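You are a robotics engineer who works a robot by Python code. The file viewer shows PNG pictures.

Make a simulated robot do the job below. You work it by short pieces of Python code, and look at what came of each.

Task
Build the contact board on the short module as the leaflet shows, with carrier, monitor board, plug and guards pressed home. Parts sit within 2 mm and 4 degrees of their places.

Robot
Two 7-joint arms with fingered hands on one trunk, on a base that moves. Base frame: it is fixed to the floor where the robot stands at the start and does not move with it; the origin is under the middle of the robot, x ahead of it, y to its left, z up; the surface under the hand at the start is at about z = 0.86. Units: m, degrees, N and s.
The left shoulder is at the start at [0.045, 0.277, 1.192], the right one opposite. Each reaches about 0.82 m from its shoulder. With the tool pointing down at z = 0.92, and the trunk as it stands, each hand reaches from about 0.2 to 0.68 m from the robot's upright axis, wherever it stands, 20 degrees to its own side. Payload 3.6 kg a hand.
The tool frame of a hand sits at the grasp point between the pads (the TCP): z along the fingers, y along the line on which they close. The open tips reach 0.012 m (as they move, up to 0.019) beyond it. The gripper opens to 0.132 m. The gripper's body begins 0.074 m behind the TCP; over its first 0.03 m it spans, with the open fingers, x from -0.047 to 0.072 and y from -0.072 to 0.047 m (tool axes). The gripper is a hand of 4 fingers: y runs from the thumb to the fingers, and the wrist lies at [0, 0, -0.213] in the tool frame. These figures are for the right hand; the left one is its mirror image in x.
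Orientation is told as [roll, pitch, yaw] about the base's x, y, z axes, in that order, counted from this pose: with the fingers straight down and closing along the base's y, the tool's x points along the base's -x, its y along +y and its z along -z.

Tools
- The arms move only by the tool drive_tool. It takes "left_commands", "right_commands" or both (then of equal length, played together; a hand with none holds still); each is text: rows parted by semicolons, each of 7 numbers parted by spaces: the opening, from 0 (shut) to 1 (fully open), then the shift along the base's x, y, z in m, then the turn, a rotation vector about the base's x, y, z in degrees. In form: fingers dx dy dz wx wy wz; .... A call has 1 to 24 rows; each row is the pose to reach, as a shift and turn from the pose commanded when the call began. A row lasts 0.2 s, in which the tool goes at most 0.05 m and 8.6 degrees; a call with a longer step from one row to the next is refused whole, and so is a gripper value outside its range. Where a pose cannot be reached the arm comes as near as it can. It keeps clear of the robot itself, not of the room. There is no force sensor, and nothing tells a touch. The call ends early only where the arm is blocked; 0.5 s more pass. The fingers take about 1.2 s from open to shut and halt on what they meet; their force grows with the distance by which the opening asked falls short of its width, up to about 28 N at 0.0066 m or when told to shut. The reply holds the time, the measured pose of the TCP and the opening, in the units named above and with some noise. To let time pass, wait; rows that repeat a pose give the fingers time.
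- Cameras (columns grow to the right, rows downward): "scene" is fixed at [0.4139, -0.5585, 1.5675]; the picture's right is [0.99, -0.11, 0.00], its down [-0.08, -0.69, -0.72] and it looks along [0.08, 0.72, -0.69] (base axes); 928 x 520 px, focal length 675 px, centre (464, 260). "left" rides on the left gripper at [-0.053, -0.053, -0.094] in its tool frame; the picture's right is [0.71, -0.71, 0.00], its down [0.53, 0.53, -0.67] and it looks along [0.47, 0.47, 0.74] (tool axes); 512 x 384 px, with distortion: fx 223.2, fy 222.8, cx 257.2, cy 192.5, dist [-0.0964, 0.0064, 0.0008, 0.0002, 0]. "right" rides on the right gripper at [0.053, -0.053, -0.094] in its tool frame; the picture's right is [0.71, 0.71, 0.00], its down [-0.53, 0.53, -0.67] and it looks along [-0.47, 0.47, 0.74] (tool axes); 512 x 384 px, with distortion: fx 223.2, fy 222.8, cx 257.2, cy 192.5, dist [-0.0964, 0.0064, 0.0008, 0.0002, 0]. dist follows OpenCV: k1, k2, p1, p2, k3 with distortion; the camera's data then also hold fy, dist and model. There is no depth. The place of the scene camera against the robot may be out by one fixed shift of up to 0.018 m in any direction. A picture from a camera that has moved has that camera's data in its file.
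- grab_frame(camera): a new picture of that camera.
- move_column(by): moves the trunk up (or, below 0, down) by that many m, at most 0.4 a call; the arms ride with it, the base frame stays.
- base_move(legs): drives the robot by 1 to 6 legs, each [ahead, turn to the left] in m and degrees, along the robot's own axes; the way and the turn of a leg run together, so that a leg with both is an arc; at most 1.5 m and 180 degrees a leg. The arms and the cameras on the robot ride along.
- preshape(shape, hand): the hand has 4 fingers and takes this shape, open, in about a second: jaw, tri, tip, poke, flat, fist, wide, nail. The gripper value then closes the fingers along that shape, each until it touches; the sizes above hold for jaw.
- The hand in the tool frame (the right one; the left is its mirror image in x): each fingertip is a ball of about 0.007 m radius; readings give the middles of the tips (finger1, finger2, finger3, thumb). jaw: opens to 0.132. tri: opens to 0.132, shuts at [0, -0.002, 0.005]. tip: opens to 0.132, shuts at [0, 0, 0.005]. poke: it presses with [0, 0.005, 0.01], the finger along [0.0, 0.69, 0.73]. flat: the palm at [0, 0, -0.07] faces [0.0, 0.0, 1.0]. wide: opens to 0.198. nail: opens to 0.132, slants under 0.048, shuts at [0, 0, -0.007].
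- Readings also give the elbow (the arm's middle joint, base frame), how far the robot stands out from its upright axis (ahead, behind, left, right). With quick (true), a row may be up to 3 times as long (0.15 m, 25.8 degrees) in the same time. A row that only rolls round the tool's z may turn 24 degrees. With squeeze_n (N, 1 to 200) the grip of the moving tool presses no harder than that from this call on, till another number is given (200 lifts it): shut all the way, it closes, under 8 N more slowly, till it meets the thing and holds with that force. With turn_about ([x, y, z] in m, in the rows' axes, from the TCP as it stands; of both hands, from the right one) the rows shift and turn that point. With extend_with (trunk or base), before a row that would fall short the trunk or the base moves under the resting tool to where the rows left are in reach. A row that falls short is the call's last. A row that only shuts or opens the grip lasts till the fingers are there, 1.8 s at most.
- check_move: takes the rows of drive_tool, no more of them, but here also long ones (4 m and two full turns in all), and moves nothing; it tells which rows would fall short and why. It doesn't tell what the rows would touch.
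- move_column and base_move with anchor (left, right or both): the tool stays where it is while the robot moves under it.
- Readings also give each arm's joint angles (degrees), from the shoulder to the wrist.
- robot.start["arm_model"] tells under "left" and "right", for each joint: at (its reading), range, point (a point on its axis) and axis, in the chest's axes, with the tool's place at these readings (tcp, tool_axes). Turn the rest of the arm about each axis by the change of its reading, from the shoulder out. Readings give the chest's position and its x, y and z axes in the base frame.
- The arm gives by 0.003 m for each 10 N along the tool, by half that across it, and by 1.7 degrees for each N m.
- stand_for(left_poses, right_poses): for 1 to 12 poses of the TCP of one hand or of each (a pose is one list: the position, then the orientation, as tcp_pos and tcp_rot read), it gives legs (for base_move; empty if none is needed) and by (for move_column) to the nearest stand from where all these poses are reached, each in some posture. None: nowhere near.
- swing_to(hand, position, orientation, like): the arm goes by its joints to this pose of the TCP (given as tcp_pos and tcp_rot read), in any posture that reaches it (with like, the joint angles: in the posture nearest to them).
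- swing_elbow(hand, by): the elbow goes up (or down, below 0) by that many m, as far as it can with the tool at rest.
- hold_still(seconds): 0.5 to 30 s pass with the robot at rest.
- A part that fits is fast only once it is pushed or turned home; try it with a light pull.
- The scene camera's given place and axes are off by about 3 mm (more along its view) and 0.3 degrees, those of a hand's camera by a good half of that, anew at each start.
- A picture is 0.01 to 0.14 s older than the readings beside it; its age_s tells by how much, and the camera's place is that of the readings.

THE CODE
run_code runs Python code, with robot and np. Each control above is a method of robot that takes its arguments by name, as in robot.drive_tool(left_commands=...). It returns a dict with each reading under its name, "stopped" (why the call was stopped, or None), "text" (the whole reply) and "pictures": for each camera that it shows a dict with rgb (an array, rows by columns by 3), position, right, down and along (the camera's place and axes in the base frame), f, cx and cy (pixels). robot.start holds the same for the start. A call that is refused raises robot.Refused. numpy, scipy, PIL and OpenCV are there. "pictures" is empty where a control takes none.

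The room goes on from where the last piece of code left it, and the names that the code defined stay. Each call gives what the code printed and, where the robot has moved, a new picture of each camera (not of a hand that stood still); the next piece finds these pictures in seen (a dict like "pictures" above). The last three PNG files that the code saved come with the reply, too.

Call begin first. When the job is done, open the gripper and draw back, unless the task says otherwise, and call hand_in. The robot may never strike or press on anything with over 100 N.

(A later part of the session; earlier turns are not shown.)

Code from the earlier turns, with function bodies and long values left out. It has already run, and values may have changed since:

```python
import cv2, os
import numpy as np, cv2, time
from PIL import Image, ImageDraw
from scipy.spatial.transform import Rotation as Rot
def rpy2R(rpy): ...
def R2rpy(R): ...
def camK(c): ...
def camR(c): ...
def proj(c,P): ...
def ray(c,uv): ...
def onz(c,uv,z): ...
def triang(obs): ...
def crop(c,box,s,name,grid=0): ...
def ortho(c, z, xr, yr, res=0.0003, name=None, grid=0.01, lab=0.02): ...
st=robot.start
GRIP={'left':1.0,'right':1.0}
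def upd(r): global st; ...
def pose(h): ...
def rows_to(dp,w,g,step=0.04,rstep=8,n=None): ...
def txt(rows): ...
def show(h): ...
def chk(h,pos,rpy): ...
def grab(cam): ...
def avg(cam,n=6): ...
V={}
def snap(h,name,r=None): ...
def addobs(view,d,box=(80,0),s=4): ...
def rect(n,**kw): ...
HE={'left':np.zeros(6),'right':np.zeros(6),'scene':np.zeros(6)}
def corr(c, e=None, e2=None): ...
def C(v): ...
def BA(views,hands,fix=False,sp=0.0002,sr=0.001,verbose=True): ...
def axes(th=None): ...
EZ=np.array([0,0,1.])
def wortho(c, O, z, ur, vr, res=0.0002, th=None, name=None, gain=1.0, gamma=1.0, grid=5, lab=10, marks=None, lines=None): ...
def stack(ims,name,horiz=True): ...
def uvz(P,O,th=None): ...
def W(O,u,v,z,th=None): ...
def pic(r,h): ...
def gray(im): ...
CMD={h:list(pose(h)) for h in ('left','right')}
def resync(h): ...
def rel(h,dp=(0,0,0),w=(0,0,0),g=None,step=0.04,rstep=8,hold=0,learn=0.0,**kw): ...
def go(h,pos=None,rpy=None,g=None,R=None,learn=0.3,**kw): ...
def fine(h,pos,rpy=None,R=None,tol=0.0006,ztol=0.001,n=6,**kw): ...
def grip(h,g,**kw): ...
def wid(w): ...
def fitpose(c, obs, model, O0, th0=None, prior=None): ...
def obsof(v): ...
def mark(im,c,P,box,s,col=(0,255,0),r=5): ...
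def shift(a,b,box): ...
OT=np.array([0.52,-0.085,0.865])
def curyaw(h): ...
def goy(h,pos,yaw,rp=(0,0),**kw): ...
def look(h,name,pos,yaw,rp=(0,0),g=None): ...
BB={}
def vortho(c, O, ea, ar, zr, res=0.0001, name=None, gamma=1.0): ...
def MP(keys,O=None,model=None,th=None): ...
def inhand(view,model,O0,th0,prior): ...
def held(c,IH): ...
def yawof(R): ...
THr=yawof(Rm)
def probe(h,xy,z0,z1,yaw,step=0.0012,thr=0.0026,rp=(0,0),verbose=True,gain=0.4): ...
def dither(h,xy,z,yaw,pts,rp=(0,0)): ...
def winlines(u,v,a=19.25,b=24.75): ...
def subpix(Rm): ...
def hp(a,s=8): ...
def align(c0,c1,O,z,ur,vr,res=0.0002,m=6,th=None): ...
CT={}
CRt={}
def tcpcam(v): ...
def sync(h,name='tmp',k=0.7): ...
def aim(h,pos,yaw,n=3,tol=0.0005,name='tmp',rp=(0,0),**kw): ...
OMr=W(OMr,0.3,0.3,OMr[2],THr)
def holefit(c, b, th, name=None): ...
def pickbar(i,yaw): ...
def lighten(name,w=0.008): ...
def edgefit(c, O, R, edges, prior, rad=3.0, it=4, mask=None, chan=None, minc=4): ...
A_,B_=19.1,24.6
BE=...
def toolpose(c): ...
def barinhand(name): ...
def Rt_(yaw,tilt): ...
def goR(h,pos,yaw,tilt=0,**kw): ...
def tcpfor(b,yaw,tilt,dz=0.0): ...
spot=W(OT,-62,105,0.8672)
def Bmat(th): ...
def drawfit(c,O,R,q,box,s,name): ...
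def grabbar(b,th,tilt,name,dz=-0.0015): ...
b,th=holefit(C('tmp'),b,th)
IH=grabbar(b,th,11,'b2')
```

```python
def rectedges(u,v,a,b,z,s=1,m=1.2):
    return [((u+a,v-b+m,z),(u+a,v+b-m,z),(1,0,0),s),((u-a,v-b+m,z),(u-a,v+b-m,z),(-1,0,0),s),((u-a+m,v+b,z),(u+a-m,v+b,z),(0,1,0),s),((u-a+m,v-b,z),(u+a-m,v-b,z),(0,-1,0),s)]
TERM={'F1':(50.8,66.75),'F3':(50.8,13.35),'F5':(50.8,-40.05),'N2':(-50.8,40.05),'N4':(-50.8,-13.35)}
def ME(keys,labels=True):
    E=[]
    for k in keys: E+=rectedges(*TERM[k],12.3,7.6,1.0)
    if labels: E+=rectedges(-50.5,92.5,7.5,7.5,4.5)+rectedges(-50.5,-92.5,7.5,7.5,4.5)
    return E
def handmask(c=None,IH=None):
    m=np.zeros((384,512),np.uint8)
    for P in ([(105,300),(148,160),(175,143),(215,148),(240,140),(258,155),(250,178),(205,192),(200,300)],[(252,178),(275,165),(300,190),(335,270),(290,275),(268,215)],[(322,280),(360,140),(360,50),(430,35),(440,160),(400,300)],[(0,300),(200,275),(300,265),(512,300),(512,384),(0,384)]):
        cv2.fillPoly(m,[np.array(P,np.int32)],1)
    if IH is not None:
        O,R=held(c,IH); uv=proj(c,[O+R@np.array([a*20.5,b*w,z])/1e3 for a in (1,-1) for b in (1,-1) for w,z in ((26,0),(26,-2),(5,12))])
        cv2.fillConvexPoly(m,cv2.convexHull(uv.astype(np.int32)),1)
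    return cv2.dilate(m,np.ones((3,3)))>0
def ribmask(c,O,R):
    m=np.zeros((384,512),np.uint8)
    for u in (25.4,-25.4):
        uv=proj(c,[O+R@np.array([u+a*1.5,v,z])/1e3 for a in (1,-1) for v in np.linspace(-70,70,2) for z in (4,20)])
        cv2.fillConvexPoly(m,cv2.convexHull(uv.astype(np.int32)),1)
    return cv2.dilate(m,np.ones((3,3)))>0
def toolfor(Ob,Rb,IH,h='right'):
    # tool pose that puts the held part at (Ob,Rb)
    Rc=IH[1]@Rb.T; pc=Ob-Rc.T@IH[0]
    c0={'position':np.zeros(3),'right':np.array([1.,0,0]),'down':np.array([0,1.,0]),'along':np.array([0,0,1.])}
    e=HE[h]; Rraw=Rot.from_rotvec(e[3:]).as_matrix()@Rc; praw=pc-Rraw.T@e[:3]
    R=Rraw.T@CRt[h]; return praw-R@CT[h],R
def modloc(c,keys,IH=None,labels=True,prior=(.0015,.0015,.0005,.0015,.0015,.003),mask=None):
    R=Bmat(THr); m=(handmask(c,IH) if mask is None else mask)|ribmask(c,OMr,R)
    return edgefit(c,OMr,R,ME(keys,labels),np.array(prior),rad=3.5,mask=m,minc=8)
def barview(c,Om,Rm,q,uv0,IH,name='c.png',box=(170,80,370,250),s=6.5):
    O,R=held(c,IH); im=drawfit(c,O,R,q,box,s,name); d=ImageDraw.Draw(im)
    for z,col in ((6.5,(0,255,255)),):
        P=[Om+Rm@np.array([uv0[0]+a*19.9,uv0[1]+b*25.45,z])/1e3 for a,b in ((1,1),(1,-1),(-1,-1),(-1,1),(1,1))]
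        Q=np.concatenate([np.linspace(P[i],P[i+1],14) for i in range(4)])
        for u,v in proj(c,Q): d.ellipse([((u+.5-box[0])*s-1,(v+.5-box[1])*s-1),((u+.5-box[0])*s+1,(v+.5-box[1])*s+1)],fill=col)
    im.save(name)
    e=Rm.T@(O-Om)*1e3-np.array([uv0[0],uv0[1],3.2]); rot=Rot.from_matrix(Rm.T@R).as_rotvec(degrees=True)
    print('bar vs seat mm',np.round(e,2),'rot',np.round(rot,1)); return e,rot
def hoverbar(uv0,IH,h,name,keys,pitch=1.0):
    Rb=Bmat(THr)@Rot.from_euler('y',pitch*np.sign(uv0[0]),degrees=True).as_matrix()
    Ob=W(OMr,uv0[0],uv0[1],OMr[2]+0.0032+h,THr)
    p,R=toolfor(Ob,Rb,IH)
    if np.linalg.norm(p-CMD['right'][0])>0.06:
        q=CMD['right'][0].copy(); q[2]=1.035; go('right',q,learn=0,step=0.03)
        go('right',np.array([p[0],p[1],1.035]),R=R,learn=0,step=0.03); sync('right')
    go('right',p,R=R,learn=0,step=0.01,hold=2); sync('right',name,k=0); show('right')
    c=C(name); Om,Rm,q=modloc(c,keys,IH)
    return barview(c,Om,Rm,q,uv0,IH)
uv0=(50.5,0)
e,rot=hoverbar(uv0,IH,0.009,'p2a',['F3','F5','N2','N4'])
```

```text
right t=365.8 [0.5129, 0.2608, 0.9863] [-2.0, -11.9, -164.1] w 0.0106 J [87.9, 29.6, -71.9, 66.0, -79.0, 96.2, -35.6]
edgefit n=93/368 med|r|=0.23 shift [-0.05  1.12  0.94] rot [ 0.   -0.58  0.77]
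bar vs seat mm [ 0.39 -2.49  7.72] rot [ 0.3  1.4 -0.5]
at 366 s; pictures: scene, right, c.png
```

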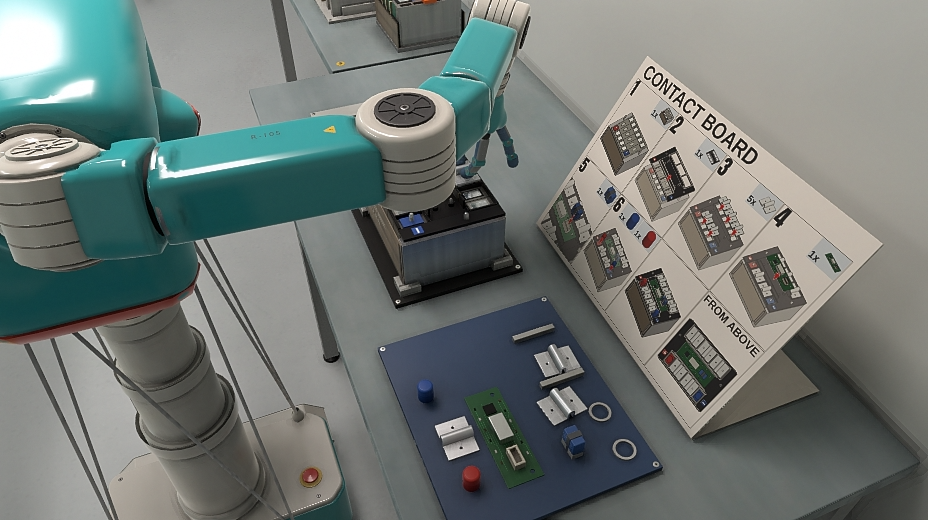

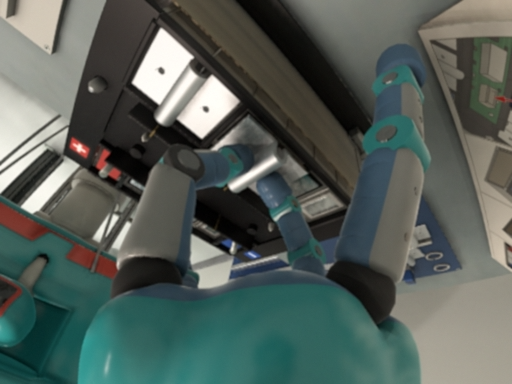

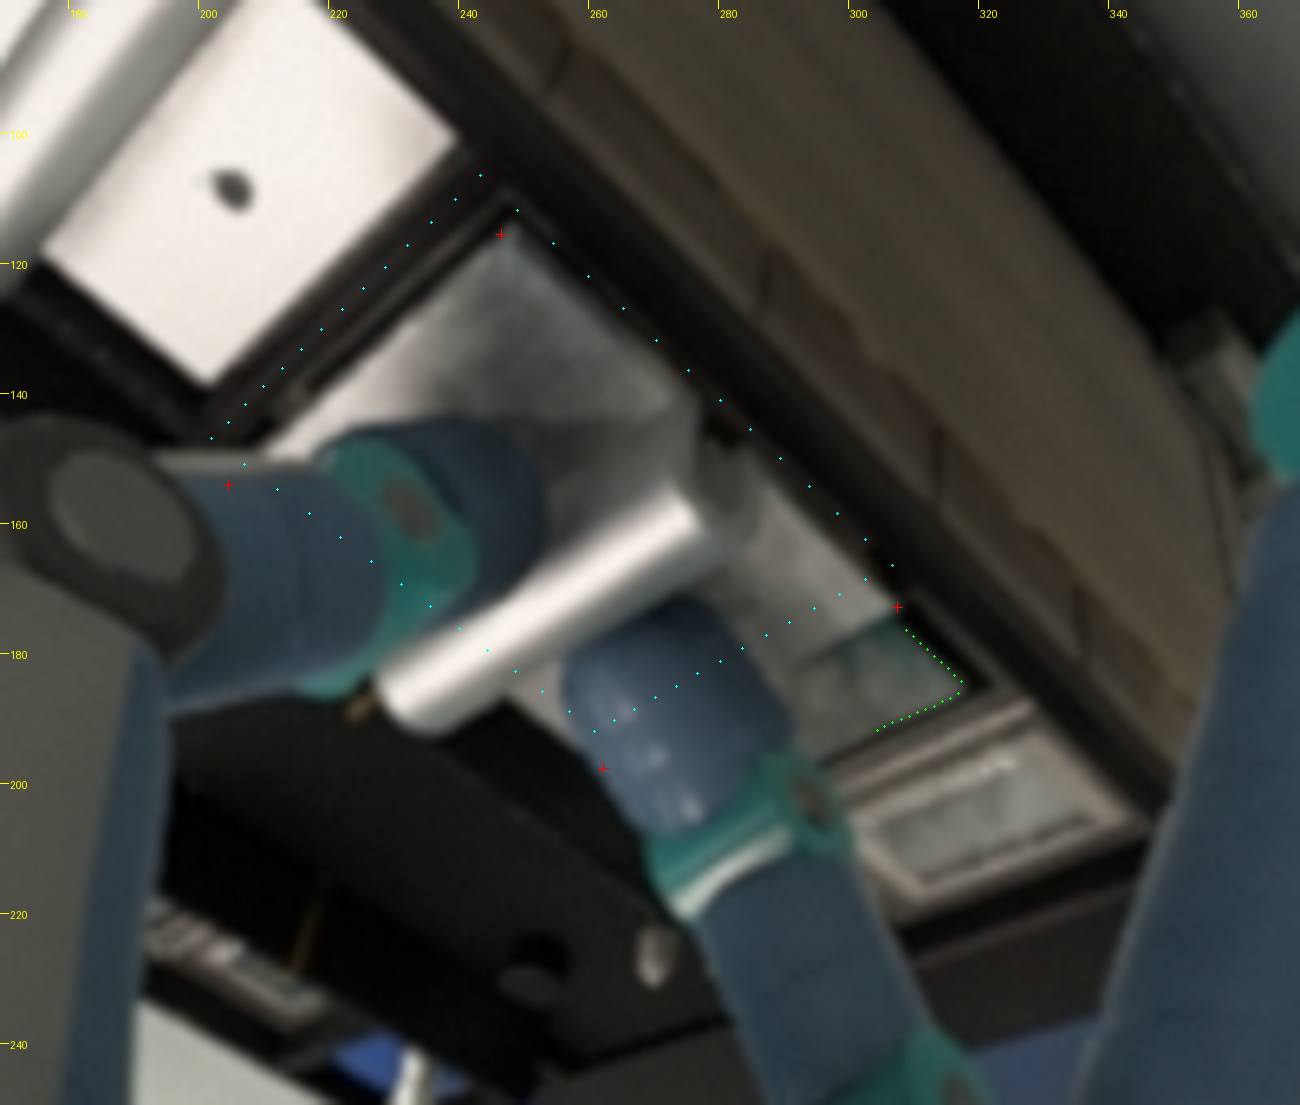

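```python
def openmask():
    m=np.zeros((384,512),np.uint8)
    for P in ([(83,150),(102,58),(152,55),(156,170),(180,290),(105,300)],[(322,290),(388,130),(422,22),(480,22),(468,170),(400,300)],[(312,218),(347,218),(347,275),(312,275)],[(0,300),(200,275),(300,265),(512,300),(512,384),(0,384)]):
        cv2.fillPoly(m,[np.array(P,np.int32)],1)
    return m>0
def barE(u,v,z=3.2,full=True):
    E=[((u+A_,v+B_-1,z),(u+A_,v+9,z),(1,0,0),1),((u+A_,v-11,z),(u+A_,v-B_+1,z),(1,0,0),1),((u+A_-1,v+B_,z),(u-A_+1,v+B_,z),(0,1,0),1),((u+A_-1,v-B_,z),(u-A_+1,v-B_,z),(0,-1,0),1),
       ((u-A_,v+B_-1,z),(u-A_,v+11,z),(-1,0,0),1),((u-A_,v-13,z),(u-A_,v-B_+1,z),(-1,0,0),1)]
    return E
def holes_in(c,Om,Rm,u,v,z=3.2,th=None):
    b=Om+Rm@np.array([u,v,z])/1e3; b2,t2=holefit(c,b,yawof(Rm)); return b2
for n in ['q0','q1','q2']:
    c=C(n); Om,Rm,q=modloc(c,['F3','F5','N2','N4'],mask=openmask(),prior=(.002,.002,.002,.002,.002,.004))
    holes_in(c,Om,Rm,50.5,53.4)
```

```text
edgefit n=284/368 med|r|=0.22 shift [ 0.33  0.78 -1.95] rot [-1.07  0.51 -0.48]
holes [[-0.8, 15.2, 51.6], [-0.0, -13.8, 75.1]] ctr [-0.4  0.7] dist 29.0 dth 1.4
edgefit n=332/368 med|r|=0.31 shift [-1.68 -1.44 -0.55] rot [ 0.71  0.04 -0.17]
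holes [[0.3, 15.3, 84.7], [0.2, -13.5, 98.1]] ctr [0.2 0.9] dist 28.8 dth -0.2
edgefit n=266/368 med|r|=0.10 shift [-1.63 -0.48 -0.7 ] rot [-0.1  -0.67 -0.2 ]
holes [[1.0, 15.0, 53.0], [0.9, -14.1, 38.7]] ctr [0.9 0.5] dist 29.2 dth -0.3
at 366 s; pictures: none, as the robot has not moved
```

```python
EXTRA=barE(50.7,54.05)
def modloc(c,keys,IH=None,labels=True,prior=(.0015,.0015,.0005,.0004,.0004,.0008),mask=None,extra=True):
    R=Bmat(THr); m=(handmask(c,IH) if mask is None else mask)|ribmask(c,OMr,R)
    return edgefit(c,OMr,R,ME(keys,labels)+(EXTRA if extra else []),np.array(prior),rad=3.5,mask=m,minc=8)
c=C('p2a'); Om,Rm,q=modloc(c,['F3','F5','N2','N4'],IH,labels=False)
e,rot=barview(c,Om,Rm,q,uv0,IH,box=(120,15,360,230),s=5.5)
```

```text
edgefit n=148/392 med|r|=0.17 shift [-1.61  0.19 -0.91] rot [-0.   -0.02  0.01]
bar vs seat mm [ 1.87 -0.88 10.07] rot [0.3 0.9 0.3]
at 366 s; pictures: c.png
```

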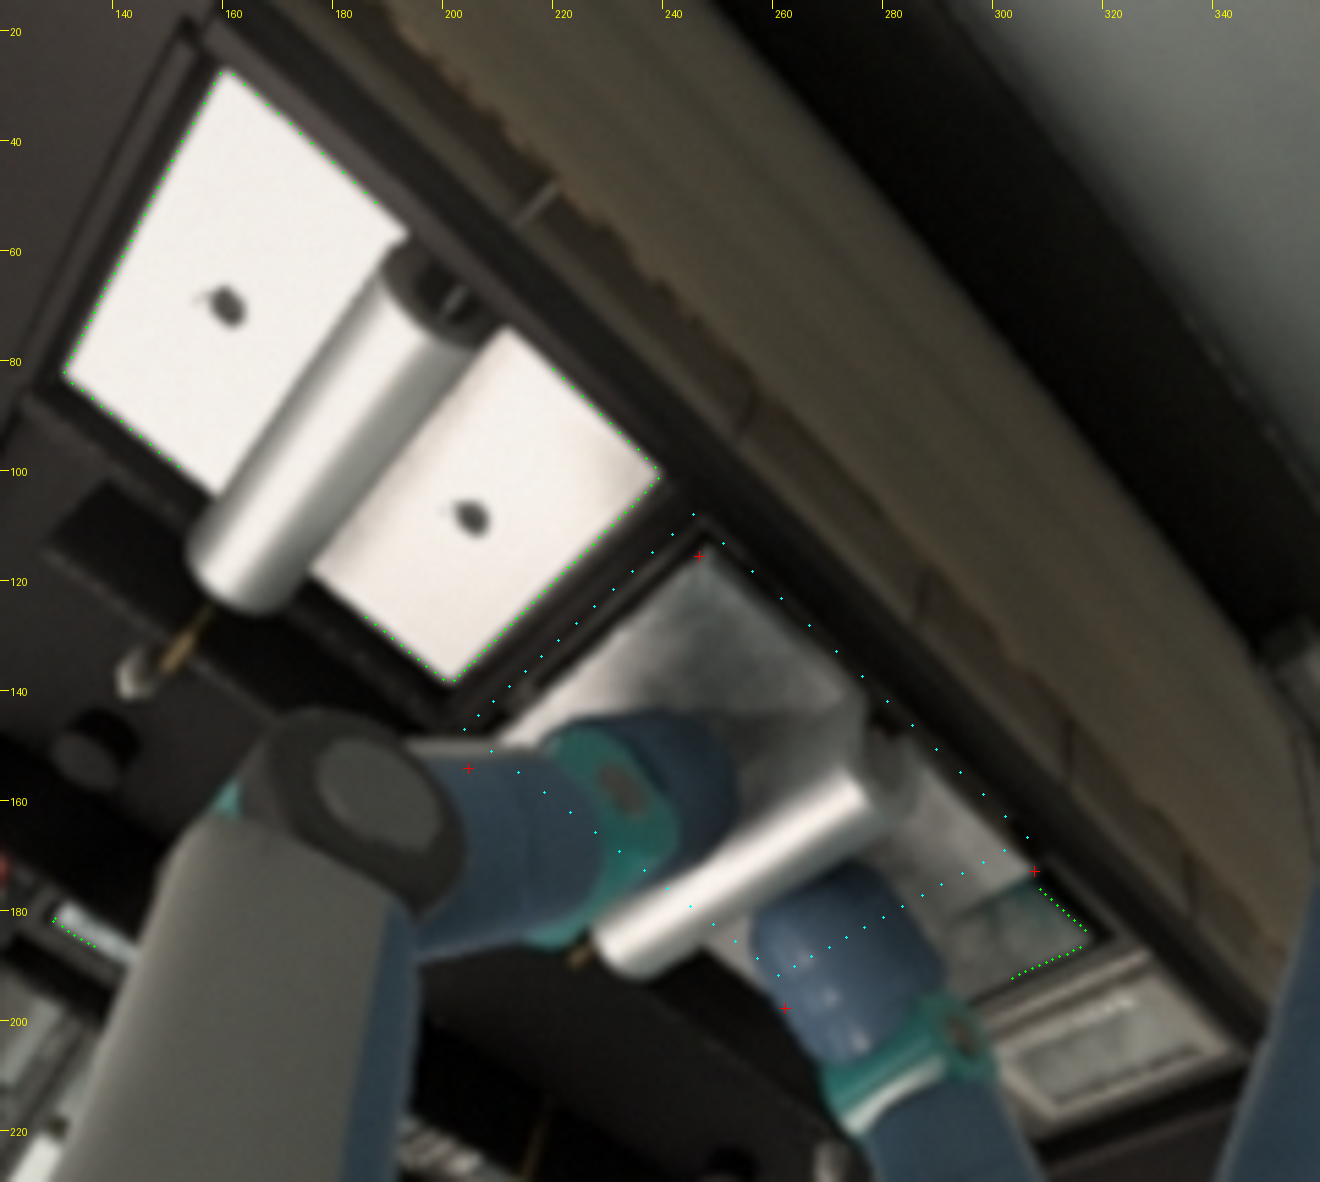

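```python
def seatedE(u,v,vw):
    z=3.2
    E=[((u+A_-3,v+B_,z),(u-A_+1,v+B_,z),(0,1,0),1),((u+A_-3,v-B_,z),(u-A_+1,v-B_,z),(0,-1,0),1),((u-A_,v+B_-1,z),(u-A_,v+11,z),(-1,0,0),1),((u-A_,v-13,z),(u-A_,v-B_+1,z),(-1,0,0),1)]
    for s in (1,-1):
        for a in np.arange(0,360,45):
            n=np.array([np.cos(np.radians(a)),np.sin(np.radians(a)),0]); t=np.array([-n[1],n[0],0]); p=np.array([u,v+s*14.5,z])+n*1.55
            E.append((tuple(p-t*0.3),tuple(p+t*0.3),tuple(n),-1))
    return E
EXTRA=seatedE(50.7,54.05,53.4)
c=C('p2a'); Om,Rm,q=modloc(c,['F3','F5','N2','N4'],IH,labels=False)
e,rot=barview(c,Om,Rm,q,uv0,IH,box=(120,15,360,230),s=5.5)
holes_in(c,Om,Rm,50.7,54.05)
```

```text
edgefit n=151/394 med|r|=0.11 shift [-0.91  0.2  -0.65] rot [-0.01 -0.   -0.01]
bar vs seat mm [ 1.16 -0.88  9.82] rot [0.3 0.8 0.3]
holes [[0.1, 14.6, 100.9], [-0.1, -14.4, 101.5]] ctr [-0.   0.1] dist 29.0 dth -0.3
at 366 s; pictures: c.png
```

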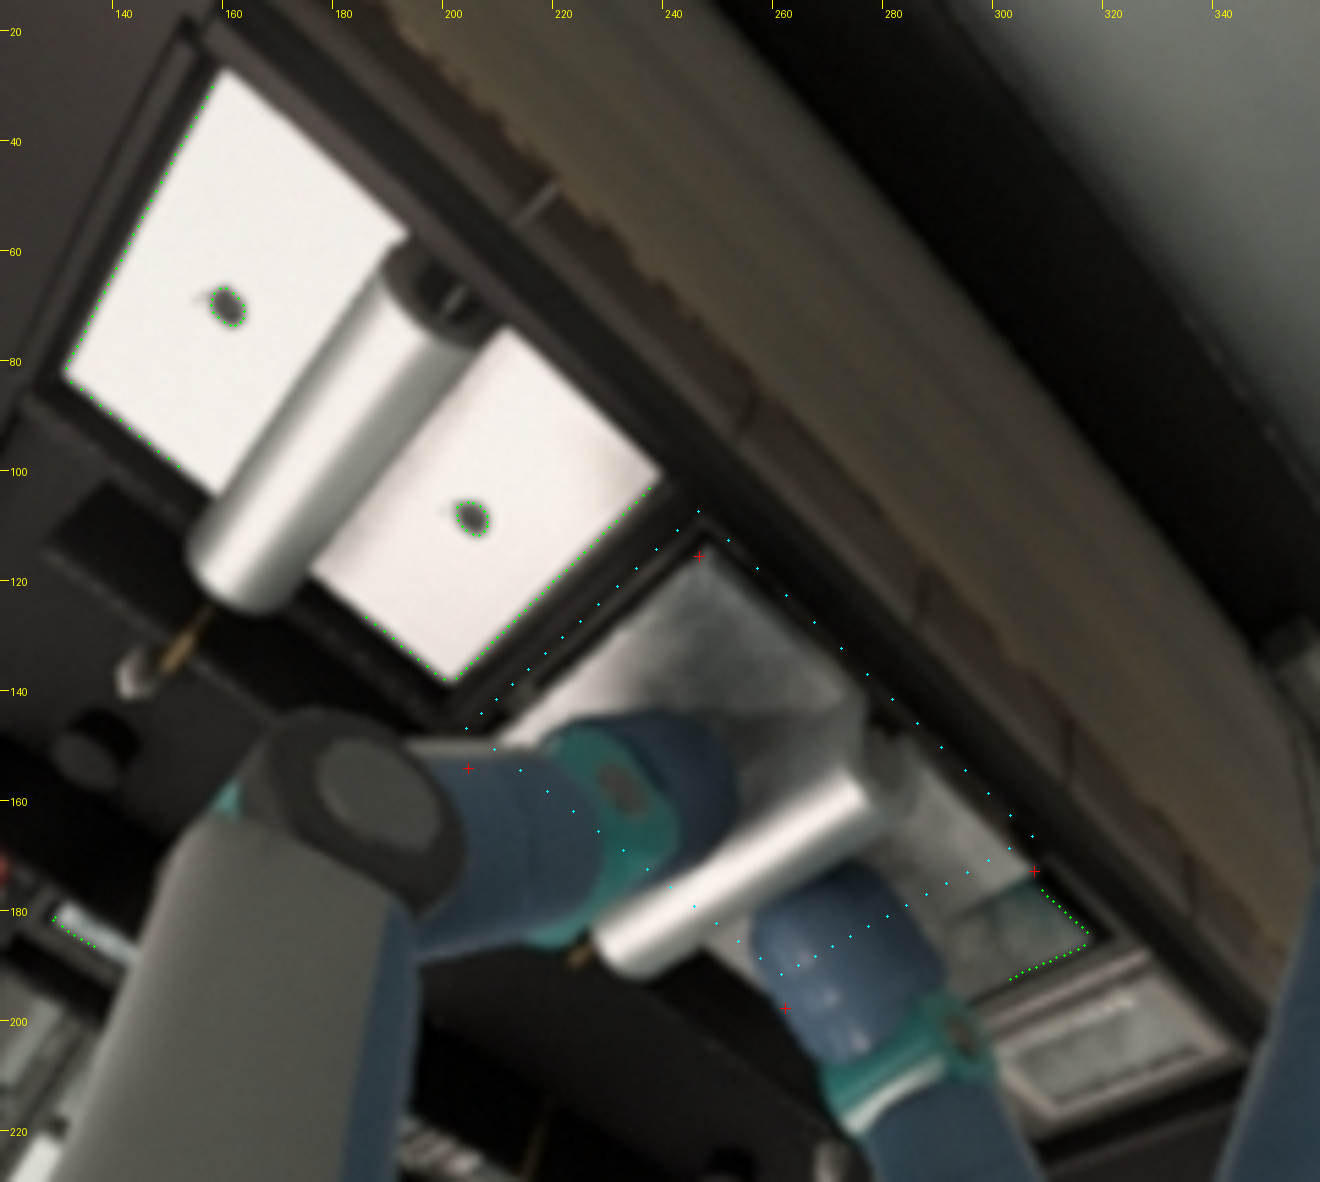

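```python
def measure(uv0,IH,keys,name,box=(120,15,360,230),s=5.5):
    sync('right',name,k=0); c=C(name); Om,Rm,q=modloc(c,keys,IH,labels=False)
    return barview(c,Om,Rm,q,uv0,IH,box=box,s=s)
def mv(du,dv,dz,h='right',**kw):
    eu,ev=axes(THr); return rel(h,(du*eu+dv*ev+dz*EZ)/1e3,**kw)
KEYS=['F3','F5','N2','N4']
def servo(e,uv0,IH,name,levels=(6.8,6.8),tol=0.35):
    for i,h in enumerate(levels):
        if i>0 and np.abs(e[:2]).max()<tol and abs(e[2]-h)<1: continue
        mv(-e[0],-e[1],h-e[2],step=0.003,hold=2); e,rot=measure(uv0,IH,KEYS,name)
    return e
e=servo(e,uv0,IH,'p2b',(6.8,6.8,6.8))
mv(-e[0]*0.5,-e[1]*0.5,-4.0,step=0.0015,hold=2); e,rot=measure(uv0,IH,KEYS,'p2c'); show('right')
```

```text
edgefit n=152/394 med|r|=0.15 shift [-1.58 -0.69 -0.43] rot [-0.01 -0.   -0.01]
bar vs seat mm [ 1.12 -0.05  7.25] rot [0.3 1.  0.3]
edgefit n=153/394 med|r|=0.16 shift [-0.87 -0.56 -0.32] rot [-0.01 -0.    0.01]
bar vs seat mm [-0.19 -0.07  6.3 ] rot [0.3 0.8 0.3]
edgefit n=160/394 med|r|=0.17 shift [-2.19  0.59 -0.31] rot [-0.02 -0.   -0.03]
bar vs seat mm [-0.24  0.61  3.64] rot [0.3 0.8 0.3]
right t=369.1 [0.5101, 0.2602, 0.9808] [-2.0, -11.9, -164.1] w 0.0109 J [87.4, 29.5, -72.1, 66.5, -79.4, 95.5, -35.2]
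at 369 s; pictures: scene, right, c.png
```

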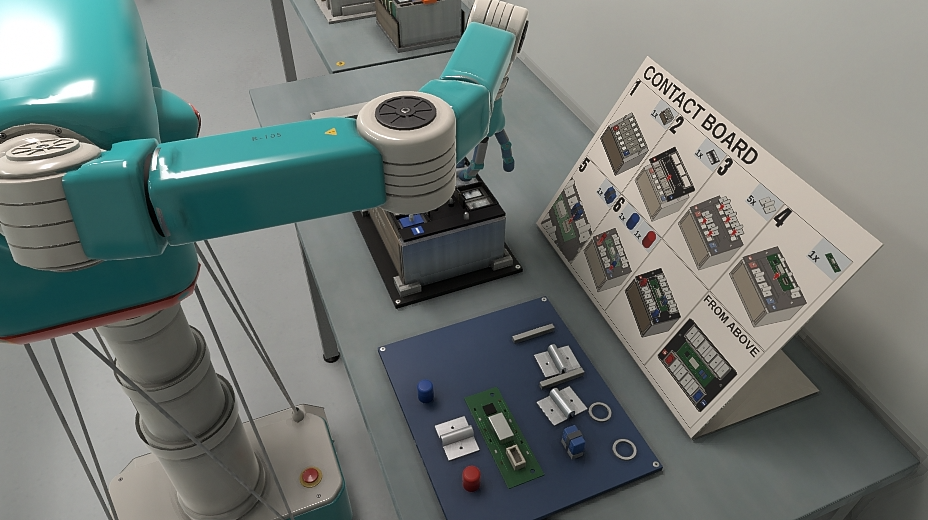

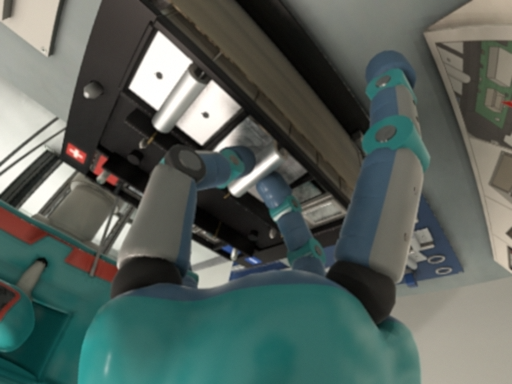

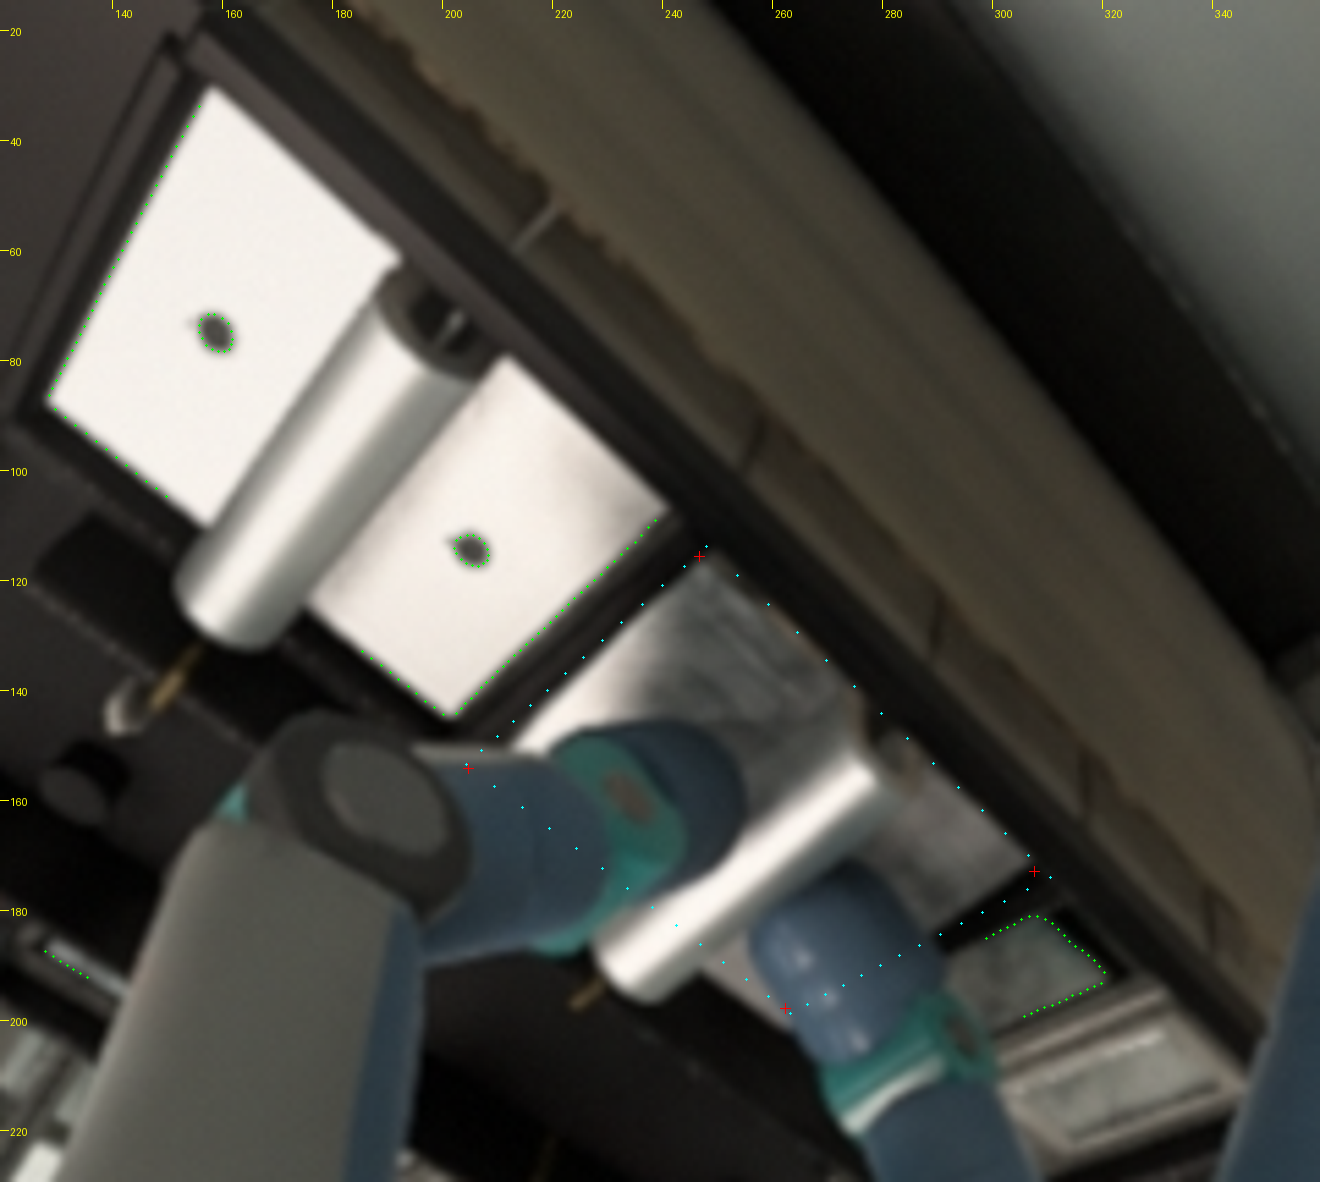

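```python
mv(1.6,-0.8,-0.3,hold=2); e,rot=measure(uv0,IH,KEYS,'p2d'); i0=Image.open('c.png').crop((380,450,1150,1100))
mv(0,0,-3,step=0.001,hold=2); e,rot=measure(uv0,IH,KEYS,'p2e'); i1=Image.open('c.png').crop((380,450,1150,1100)); show('right'); print(st['right_fingertips'])
stack([i0,i1],'c.png')
```

```text
edgefit n=157/394 med|r|=0.15 shift [-1.15 -0.19  0.37] rot [-0.01 -0.01 -0.  ]
bar vs seat mm [0.57 0.14 3.13] rot [0.3 0.9 0.3]
edgefit n=139/394 med|r|=0.17 shift [-0.86 -0.23 -0.51] rot [-0.01  0.    0.01]
bar vs seat mm [0.33 0.56 0.19] rot [0.3 0.8 0.3]
right t=371.1 [0.5117, 0.2604, 0.9768] [-1.9, -11.9, -164.2] w 0.0105 J [87.2, 29.2, -72.3, 66.1, -79.6, 95.3, -35.5]
[[0.0752, -0.0002, 0.0043], [0.0002, 0.0096, 0.0033], [-0.0761, -0.0009, 0.0048], [0.0001, -0.0092, 0.0044]]
at 371 s; pictures: scene, right, c.png
```

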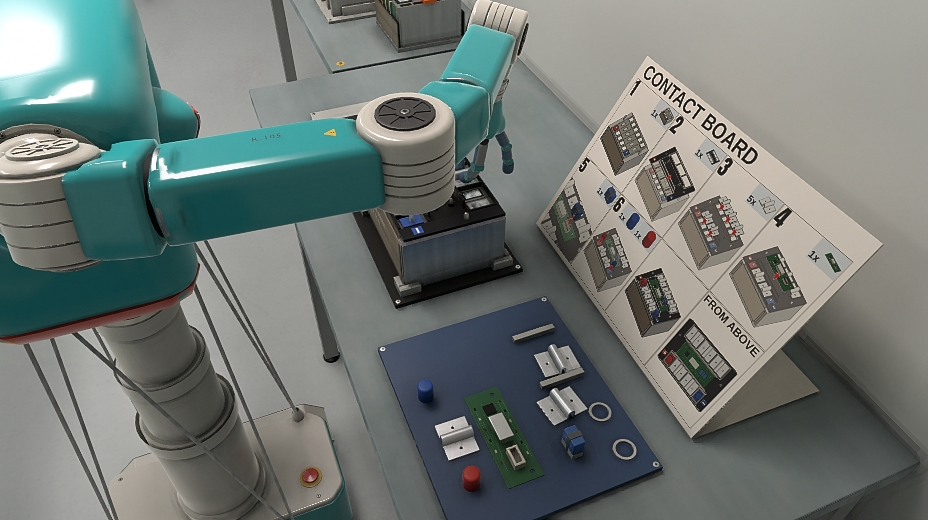

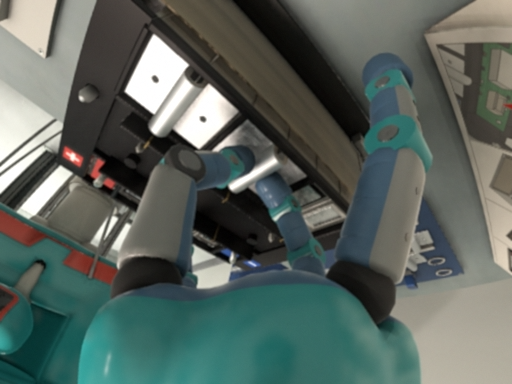

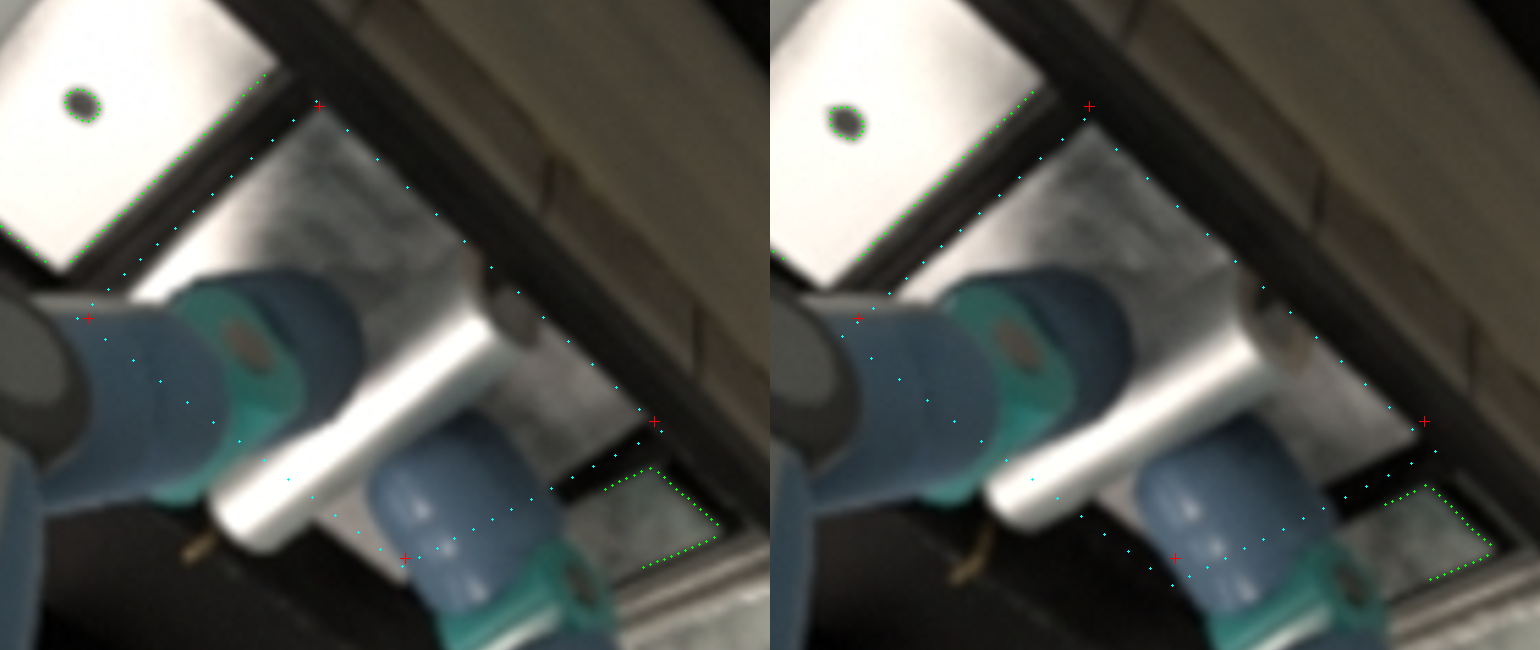

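```python
def release(uv0,name,keys):
    mv(0,0,-0.8,hold=1)
    grip('right',wid(0.019),hold=1)
    mv(0,0,25,step=0.007)
    goR('right',W(OMr,uv0[0]-35,uv0[1]-30,1.04,THr),195.9,0,g=1.0,hold=4); sync('right',name)
    c=C(name); Om,Rm,q=modloc(c,keys,mask=openmask(),labels=False,prior=(.002,.002,.001,.0004,.0004,.0008))
    b=holes_in(c,Om,Rm,*uv0); e=Rm.T@(b-Om)*1e3
    wortho(c,Om,Om[2]+0.0032,(uv0[0]-32,uv0[0]+32),(uv0[1]-60,uv0[1]+60),0.00012,th=yawof(Rm),name='a.png',gamma=0.7,marks=[(uv0[0]+a*19.1,uv0[1]+b_*24.6) for a in (1,-1) for b_ in (1,-1)])
    return e
eb=release(uv0,'p2f',['F5','N2','N4']); print(eb)
```

```text
width 0.0188 [[0.0769, -0.0007, 0.0032], [-0.0007, 0.0117, 0.0029], [-0.0769, 0.0008, 0.0037], [0.0008, -0.014, 0.0047]]
edgefit n=178/326 med|r|=0.20 shift [ 0.37  0.17 -1.18] rot [-0.   -0.01 -0.2 ]
holes [[0.5, 14.6, 85.2], [0.3, -14.3, 63.6]] ctr [0.4 0.2] dist 28.9 dth -0.4
[50.9398  0.1539  3.1999]
at 376 s; pictures: scene, right, a.png
```

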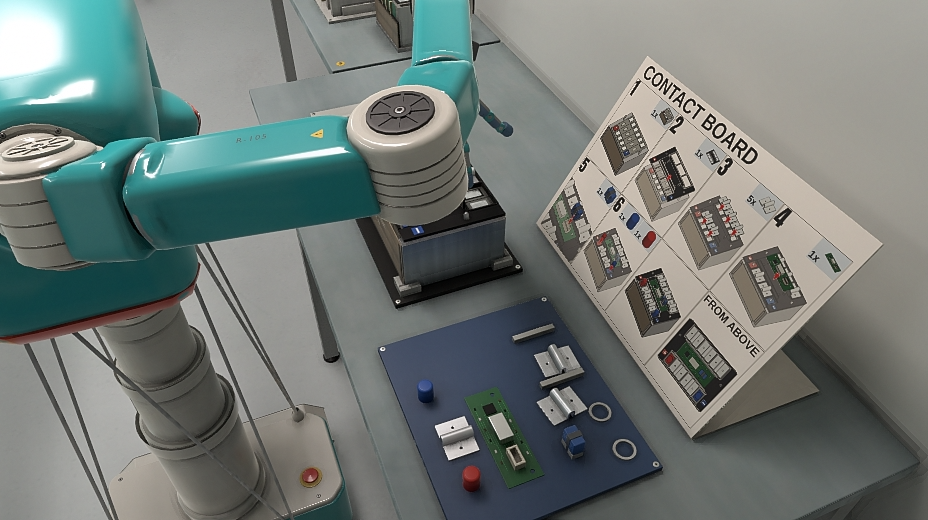

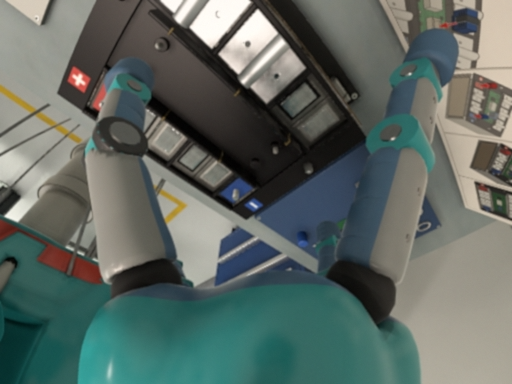

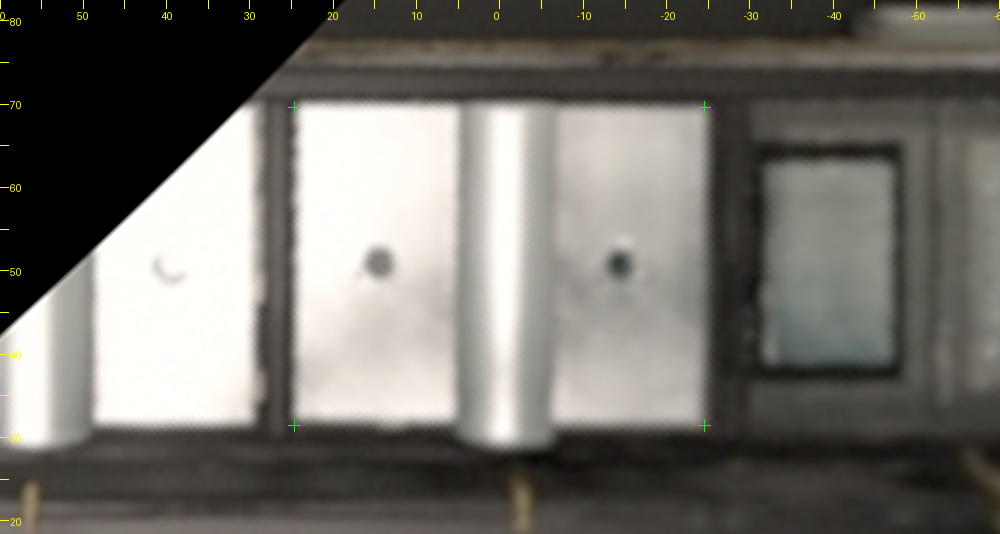

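```python
EXTRA=seatedE(50.7,54.05,53.4)+seatedE(50.9,0.15,0)
def pickbar(i,yaw):
    b,ang=BB[i]; b=b.copy(); b[2]=0.8672; th=yaw-180
    p=CMD['right'][0].copy(); p[2]=max(p[2],1.04); go('right',p,learn=0)
    goR('right',np.array([b[0],b[1],1.03]),yaw,0,g=wid(0.05),learn=0.3)
    c=aim('right',b+np.array([0,0,0.05]),yaw,n=1,step=0.03); show('right')
    b2,th2=holefit(c,b,th,'a.png'); return b2,th2
b,th=pickbar(4,292.1); print(b,th)
yaw=th+180; p=tcpfor(b,yaw,11); chk('right',p,R2rpy(Rt_(yaw,11)))
```

```text
aim 1 err uvz [-0.7 -2.6  1.4] yaw 292.0
right t=380.7 [0.5934, -0.0927, 0.9173] [-0.1, 0.0, -68.1] w 0.05 J [61.6, 74.7, -64.9, 85.3, -89.6, 81.3, -162.6]
holes [[-0.9, 13.5, 61.7], [-1.1, -15.8, 52.7]] ctr [-1.  -1.1] dist 29.3 dth -0.2
[ 0.5949 -0.0906  0.8672] 111.87043151091656
every row is in reach
right fingertips at the last pose, as now bent (base frame): [[0.558, 0.001, 0.872], [0.623, -0.076, 0.877], [0.627, -0.169, 0.906], [0.564, -0.1, 0.877]]
at 381 s; pictures: scene, right, a.png
```

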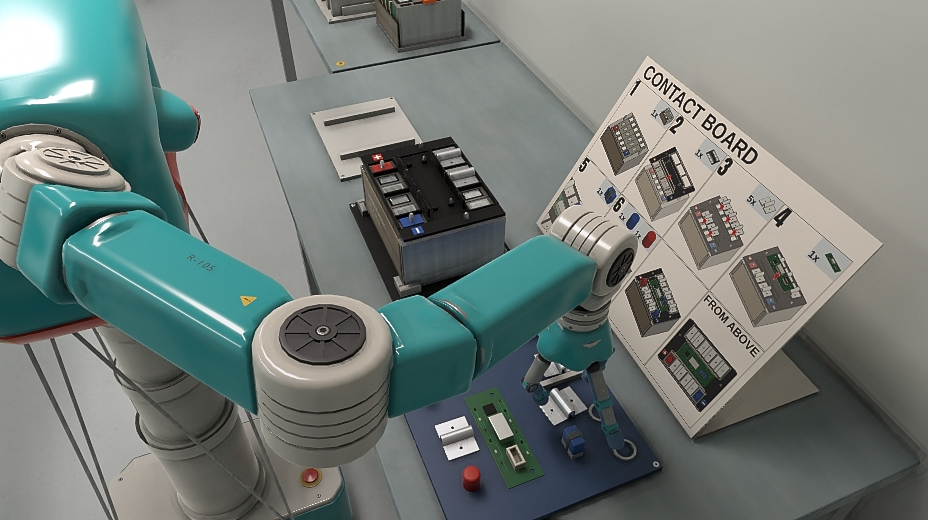

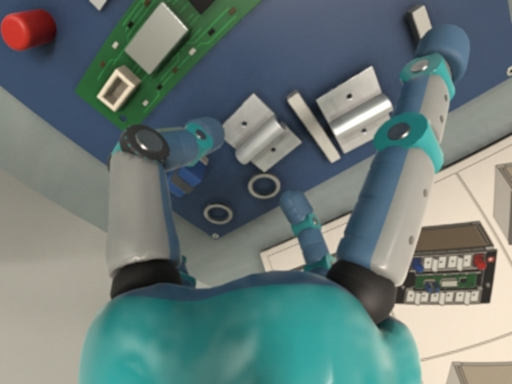

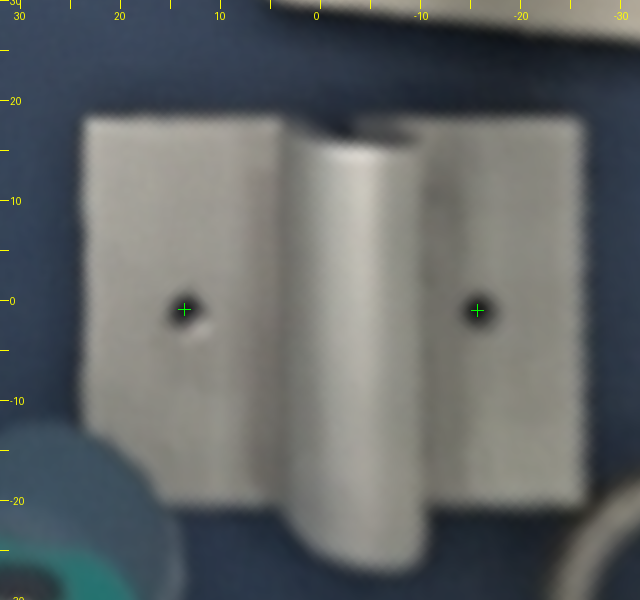

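```python
b=W(b,0.8,1.1,b[2],th)
IH=grabbar(b,th,11,'b4'); show('right')
```

```text
at [-0.0011  0.0012  0.001 ] [[0.0962, 0.0001, -0.0096], [-0.0001, 0.0162, 0.0054], [-0.0929, 0.0001, -0.0071], [-0.0002, -0.0166, 0.0044]]
edgefit n=67/78 med|r|=0.09 shift [-0.11  0.72  0.05] rot [0.01 0.01 0.23]
0.0094 [[0.0811, 0.0003, 0.0007], [0.0005, 0.0105, 0.0052], [-0.0842, 0.0003, 0.0], [-0.0005, -0.0105, 0.0056]]
edgefit n=77/78 med|r|=0.30 shift [1.07 1.03 1.37] rot [-0.01  2.5   1.13]
in tool [ 0.96 -1.1  14.85] bar tilt [-2.4  0.5]
right t=386.5 [0.5938, -0.0873, 0.9171] [-0.4, -10.9, -68.1] w 0.0094 J [66.9, 73.1, -72.0, 90.2, -98.5, 83.4, -153.5]
at 386 s; pictures: scene, right, c.png
```

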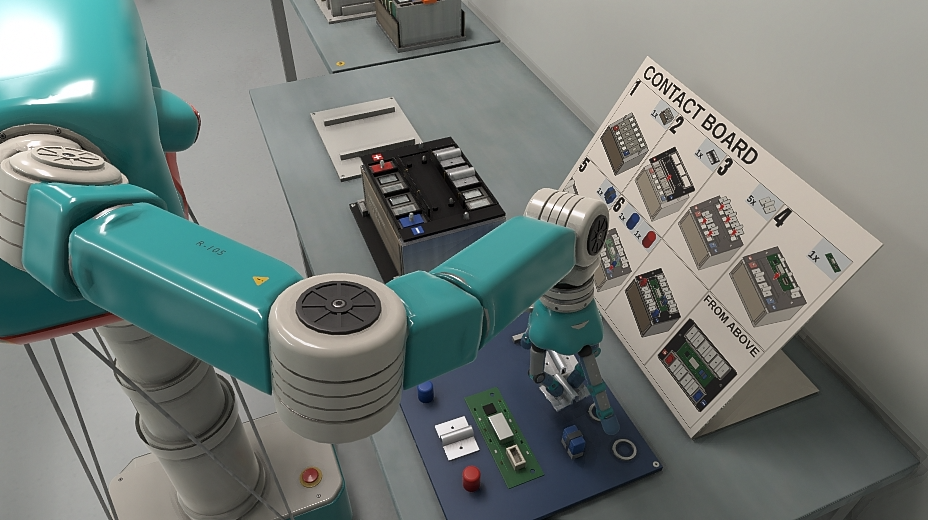

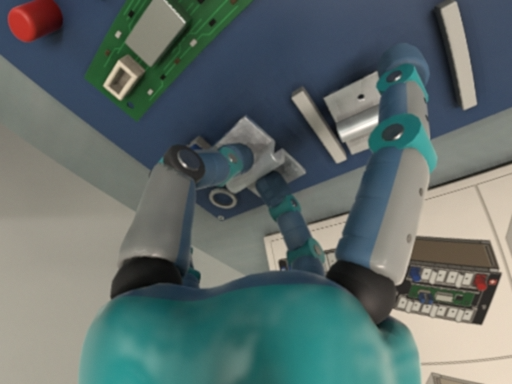

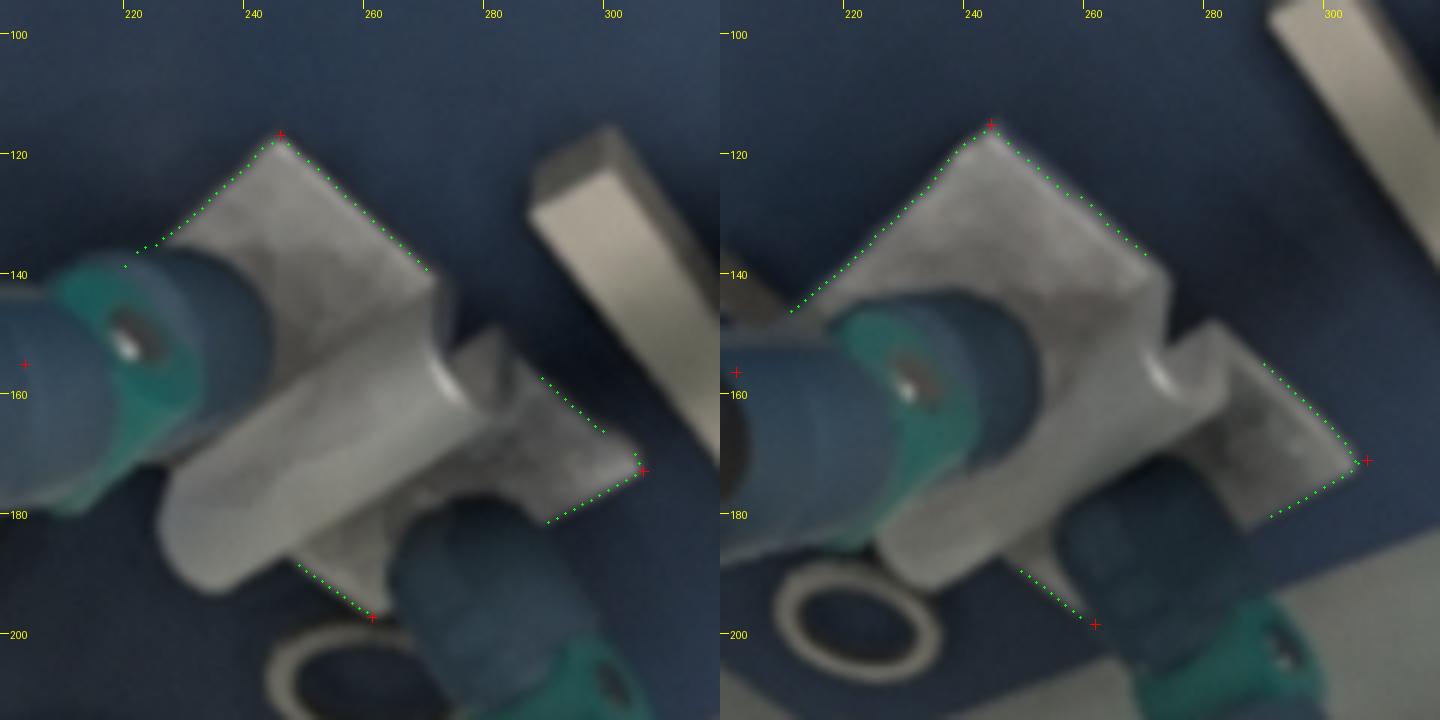

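```python
def inhand2(name,b,th):
    c0=C(name+'open'); O0,R0_,q=edgefit(c0,b,Bmat(th),BE,np.array([.003,.003,.0005,.002,.002,.05]),rad=4)
    p,Rt=tcpcam(V[name+'open']); print('open: in tool',np.round(Rt.T@(O0-p)*1e3,2))
    Rc=camR(c0); I0=(Rc@(O0-c0['position']),Rc@R0_); c=C(name); O,R=held(c,I0)
    O,R,q=edgefit(c,O,R,BE[3:],np.array([.002,.002,.0001,.001,.001,.005]),rad=3)
    p,Rt=tcpcam(V[name]); print('held: in tool',np.round(Rt.T@(O-p)*1e3,2))
    Rc=camR(c); return Rc@(O-c['position']),Rc@R
IH=inhand2('b4',b,th)
uv0=(50.5,-53.4); KEYS=['N2','N4']
e,rot=hoverbar((uv0[0]+0.3,uv0[1]),IH,0.009,'p3a',KEYS,pitch=1.5)
e,rot=measure(uv0,IH,KEYS,'p3a')
```

```text
edgefit n=67/78 med|r|=0.09 shift [-0.41  0.22  0.05] rot [0.01 0.01 0.23]
open: in tool [ 0.18 -0.07 16.4 ]
edgefit n=21/21 med|r|=0.08 shift [-0.75  0.56  0.  ] rot [-0.    0.   -0.01]
held: in tool [-0.56 -0.64 16.54]
right t=392.3 [0.5295, 0.211, 0.986] [0.1, -12.4, -164.2] w 0.0074 J [89.8, 36.7, -78.8, 69.6, -74.6, 94.3, -39.4]
edgefit n=292/476 med|r|=0.33 shift [-1.61 -0.6  -0.27] rot [-0.   -0.   -0.06]
bar vs seat mm [1.4  1.32 9.04] rot [0.  1.4 0.1]
edgefit n=237/380 med|r|=0.19 shift [-1.79 -0.46 -0.7 ] rot [-0.01 -0.48 -0.21]
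bar vs seat mm [2.12 1.32 9.02] rot [0.  1.9 0.3]
at 392 s; pictures: scene, right, c.png
```

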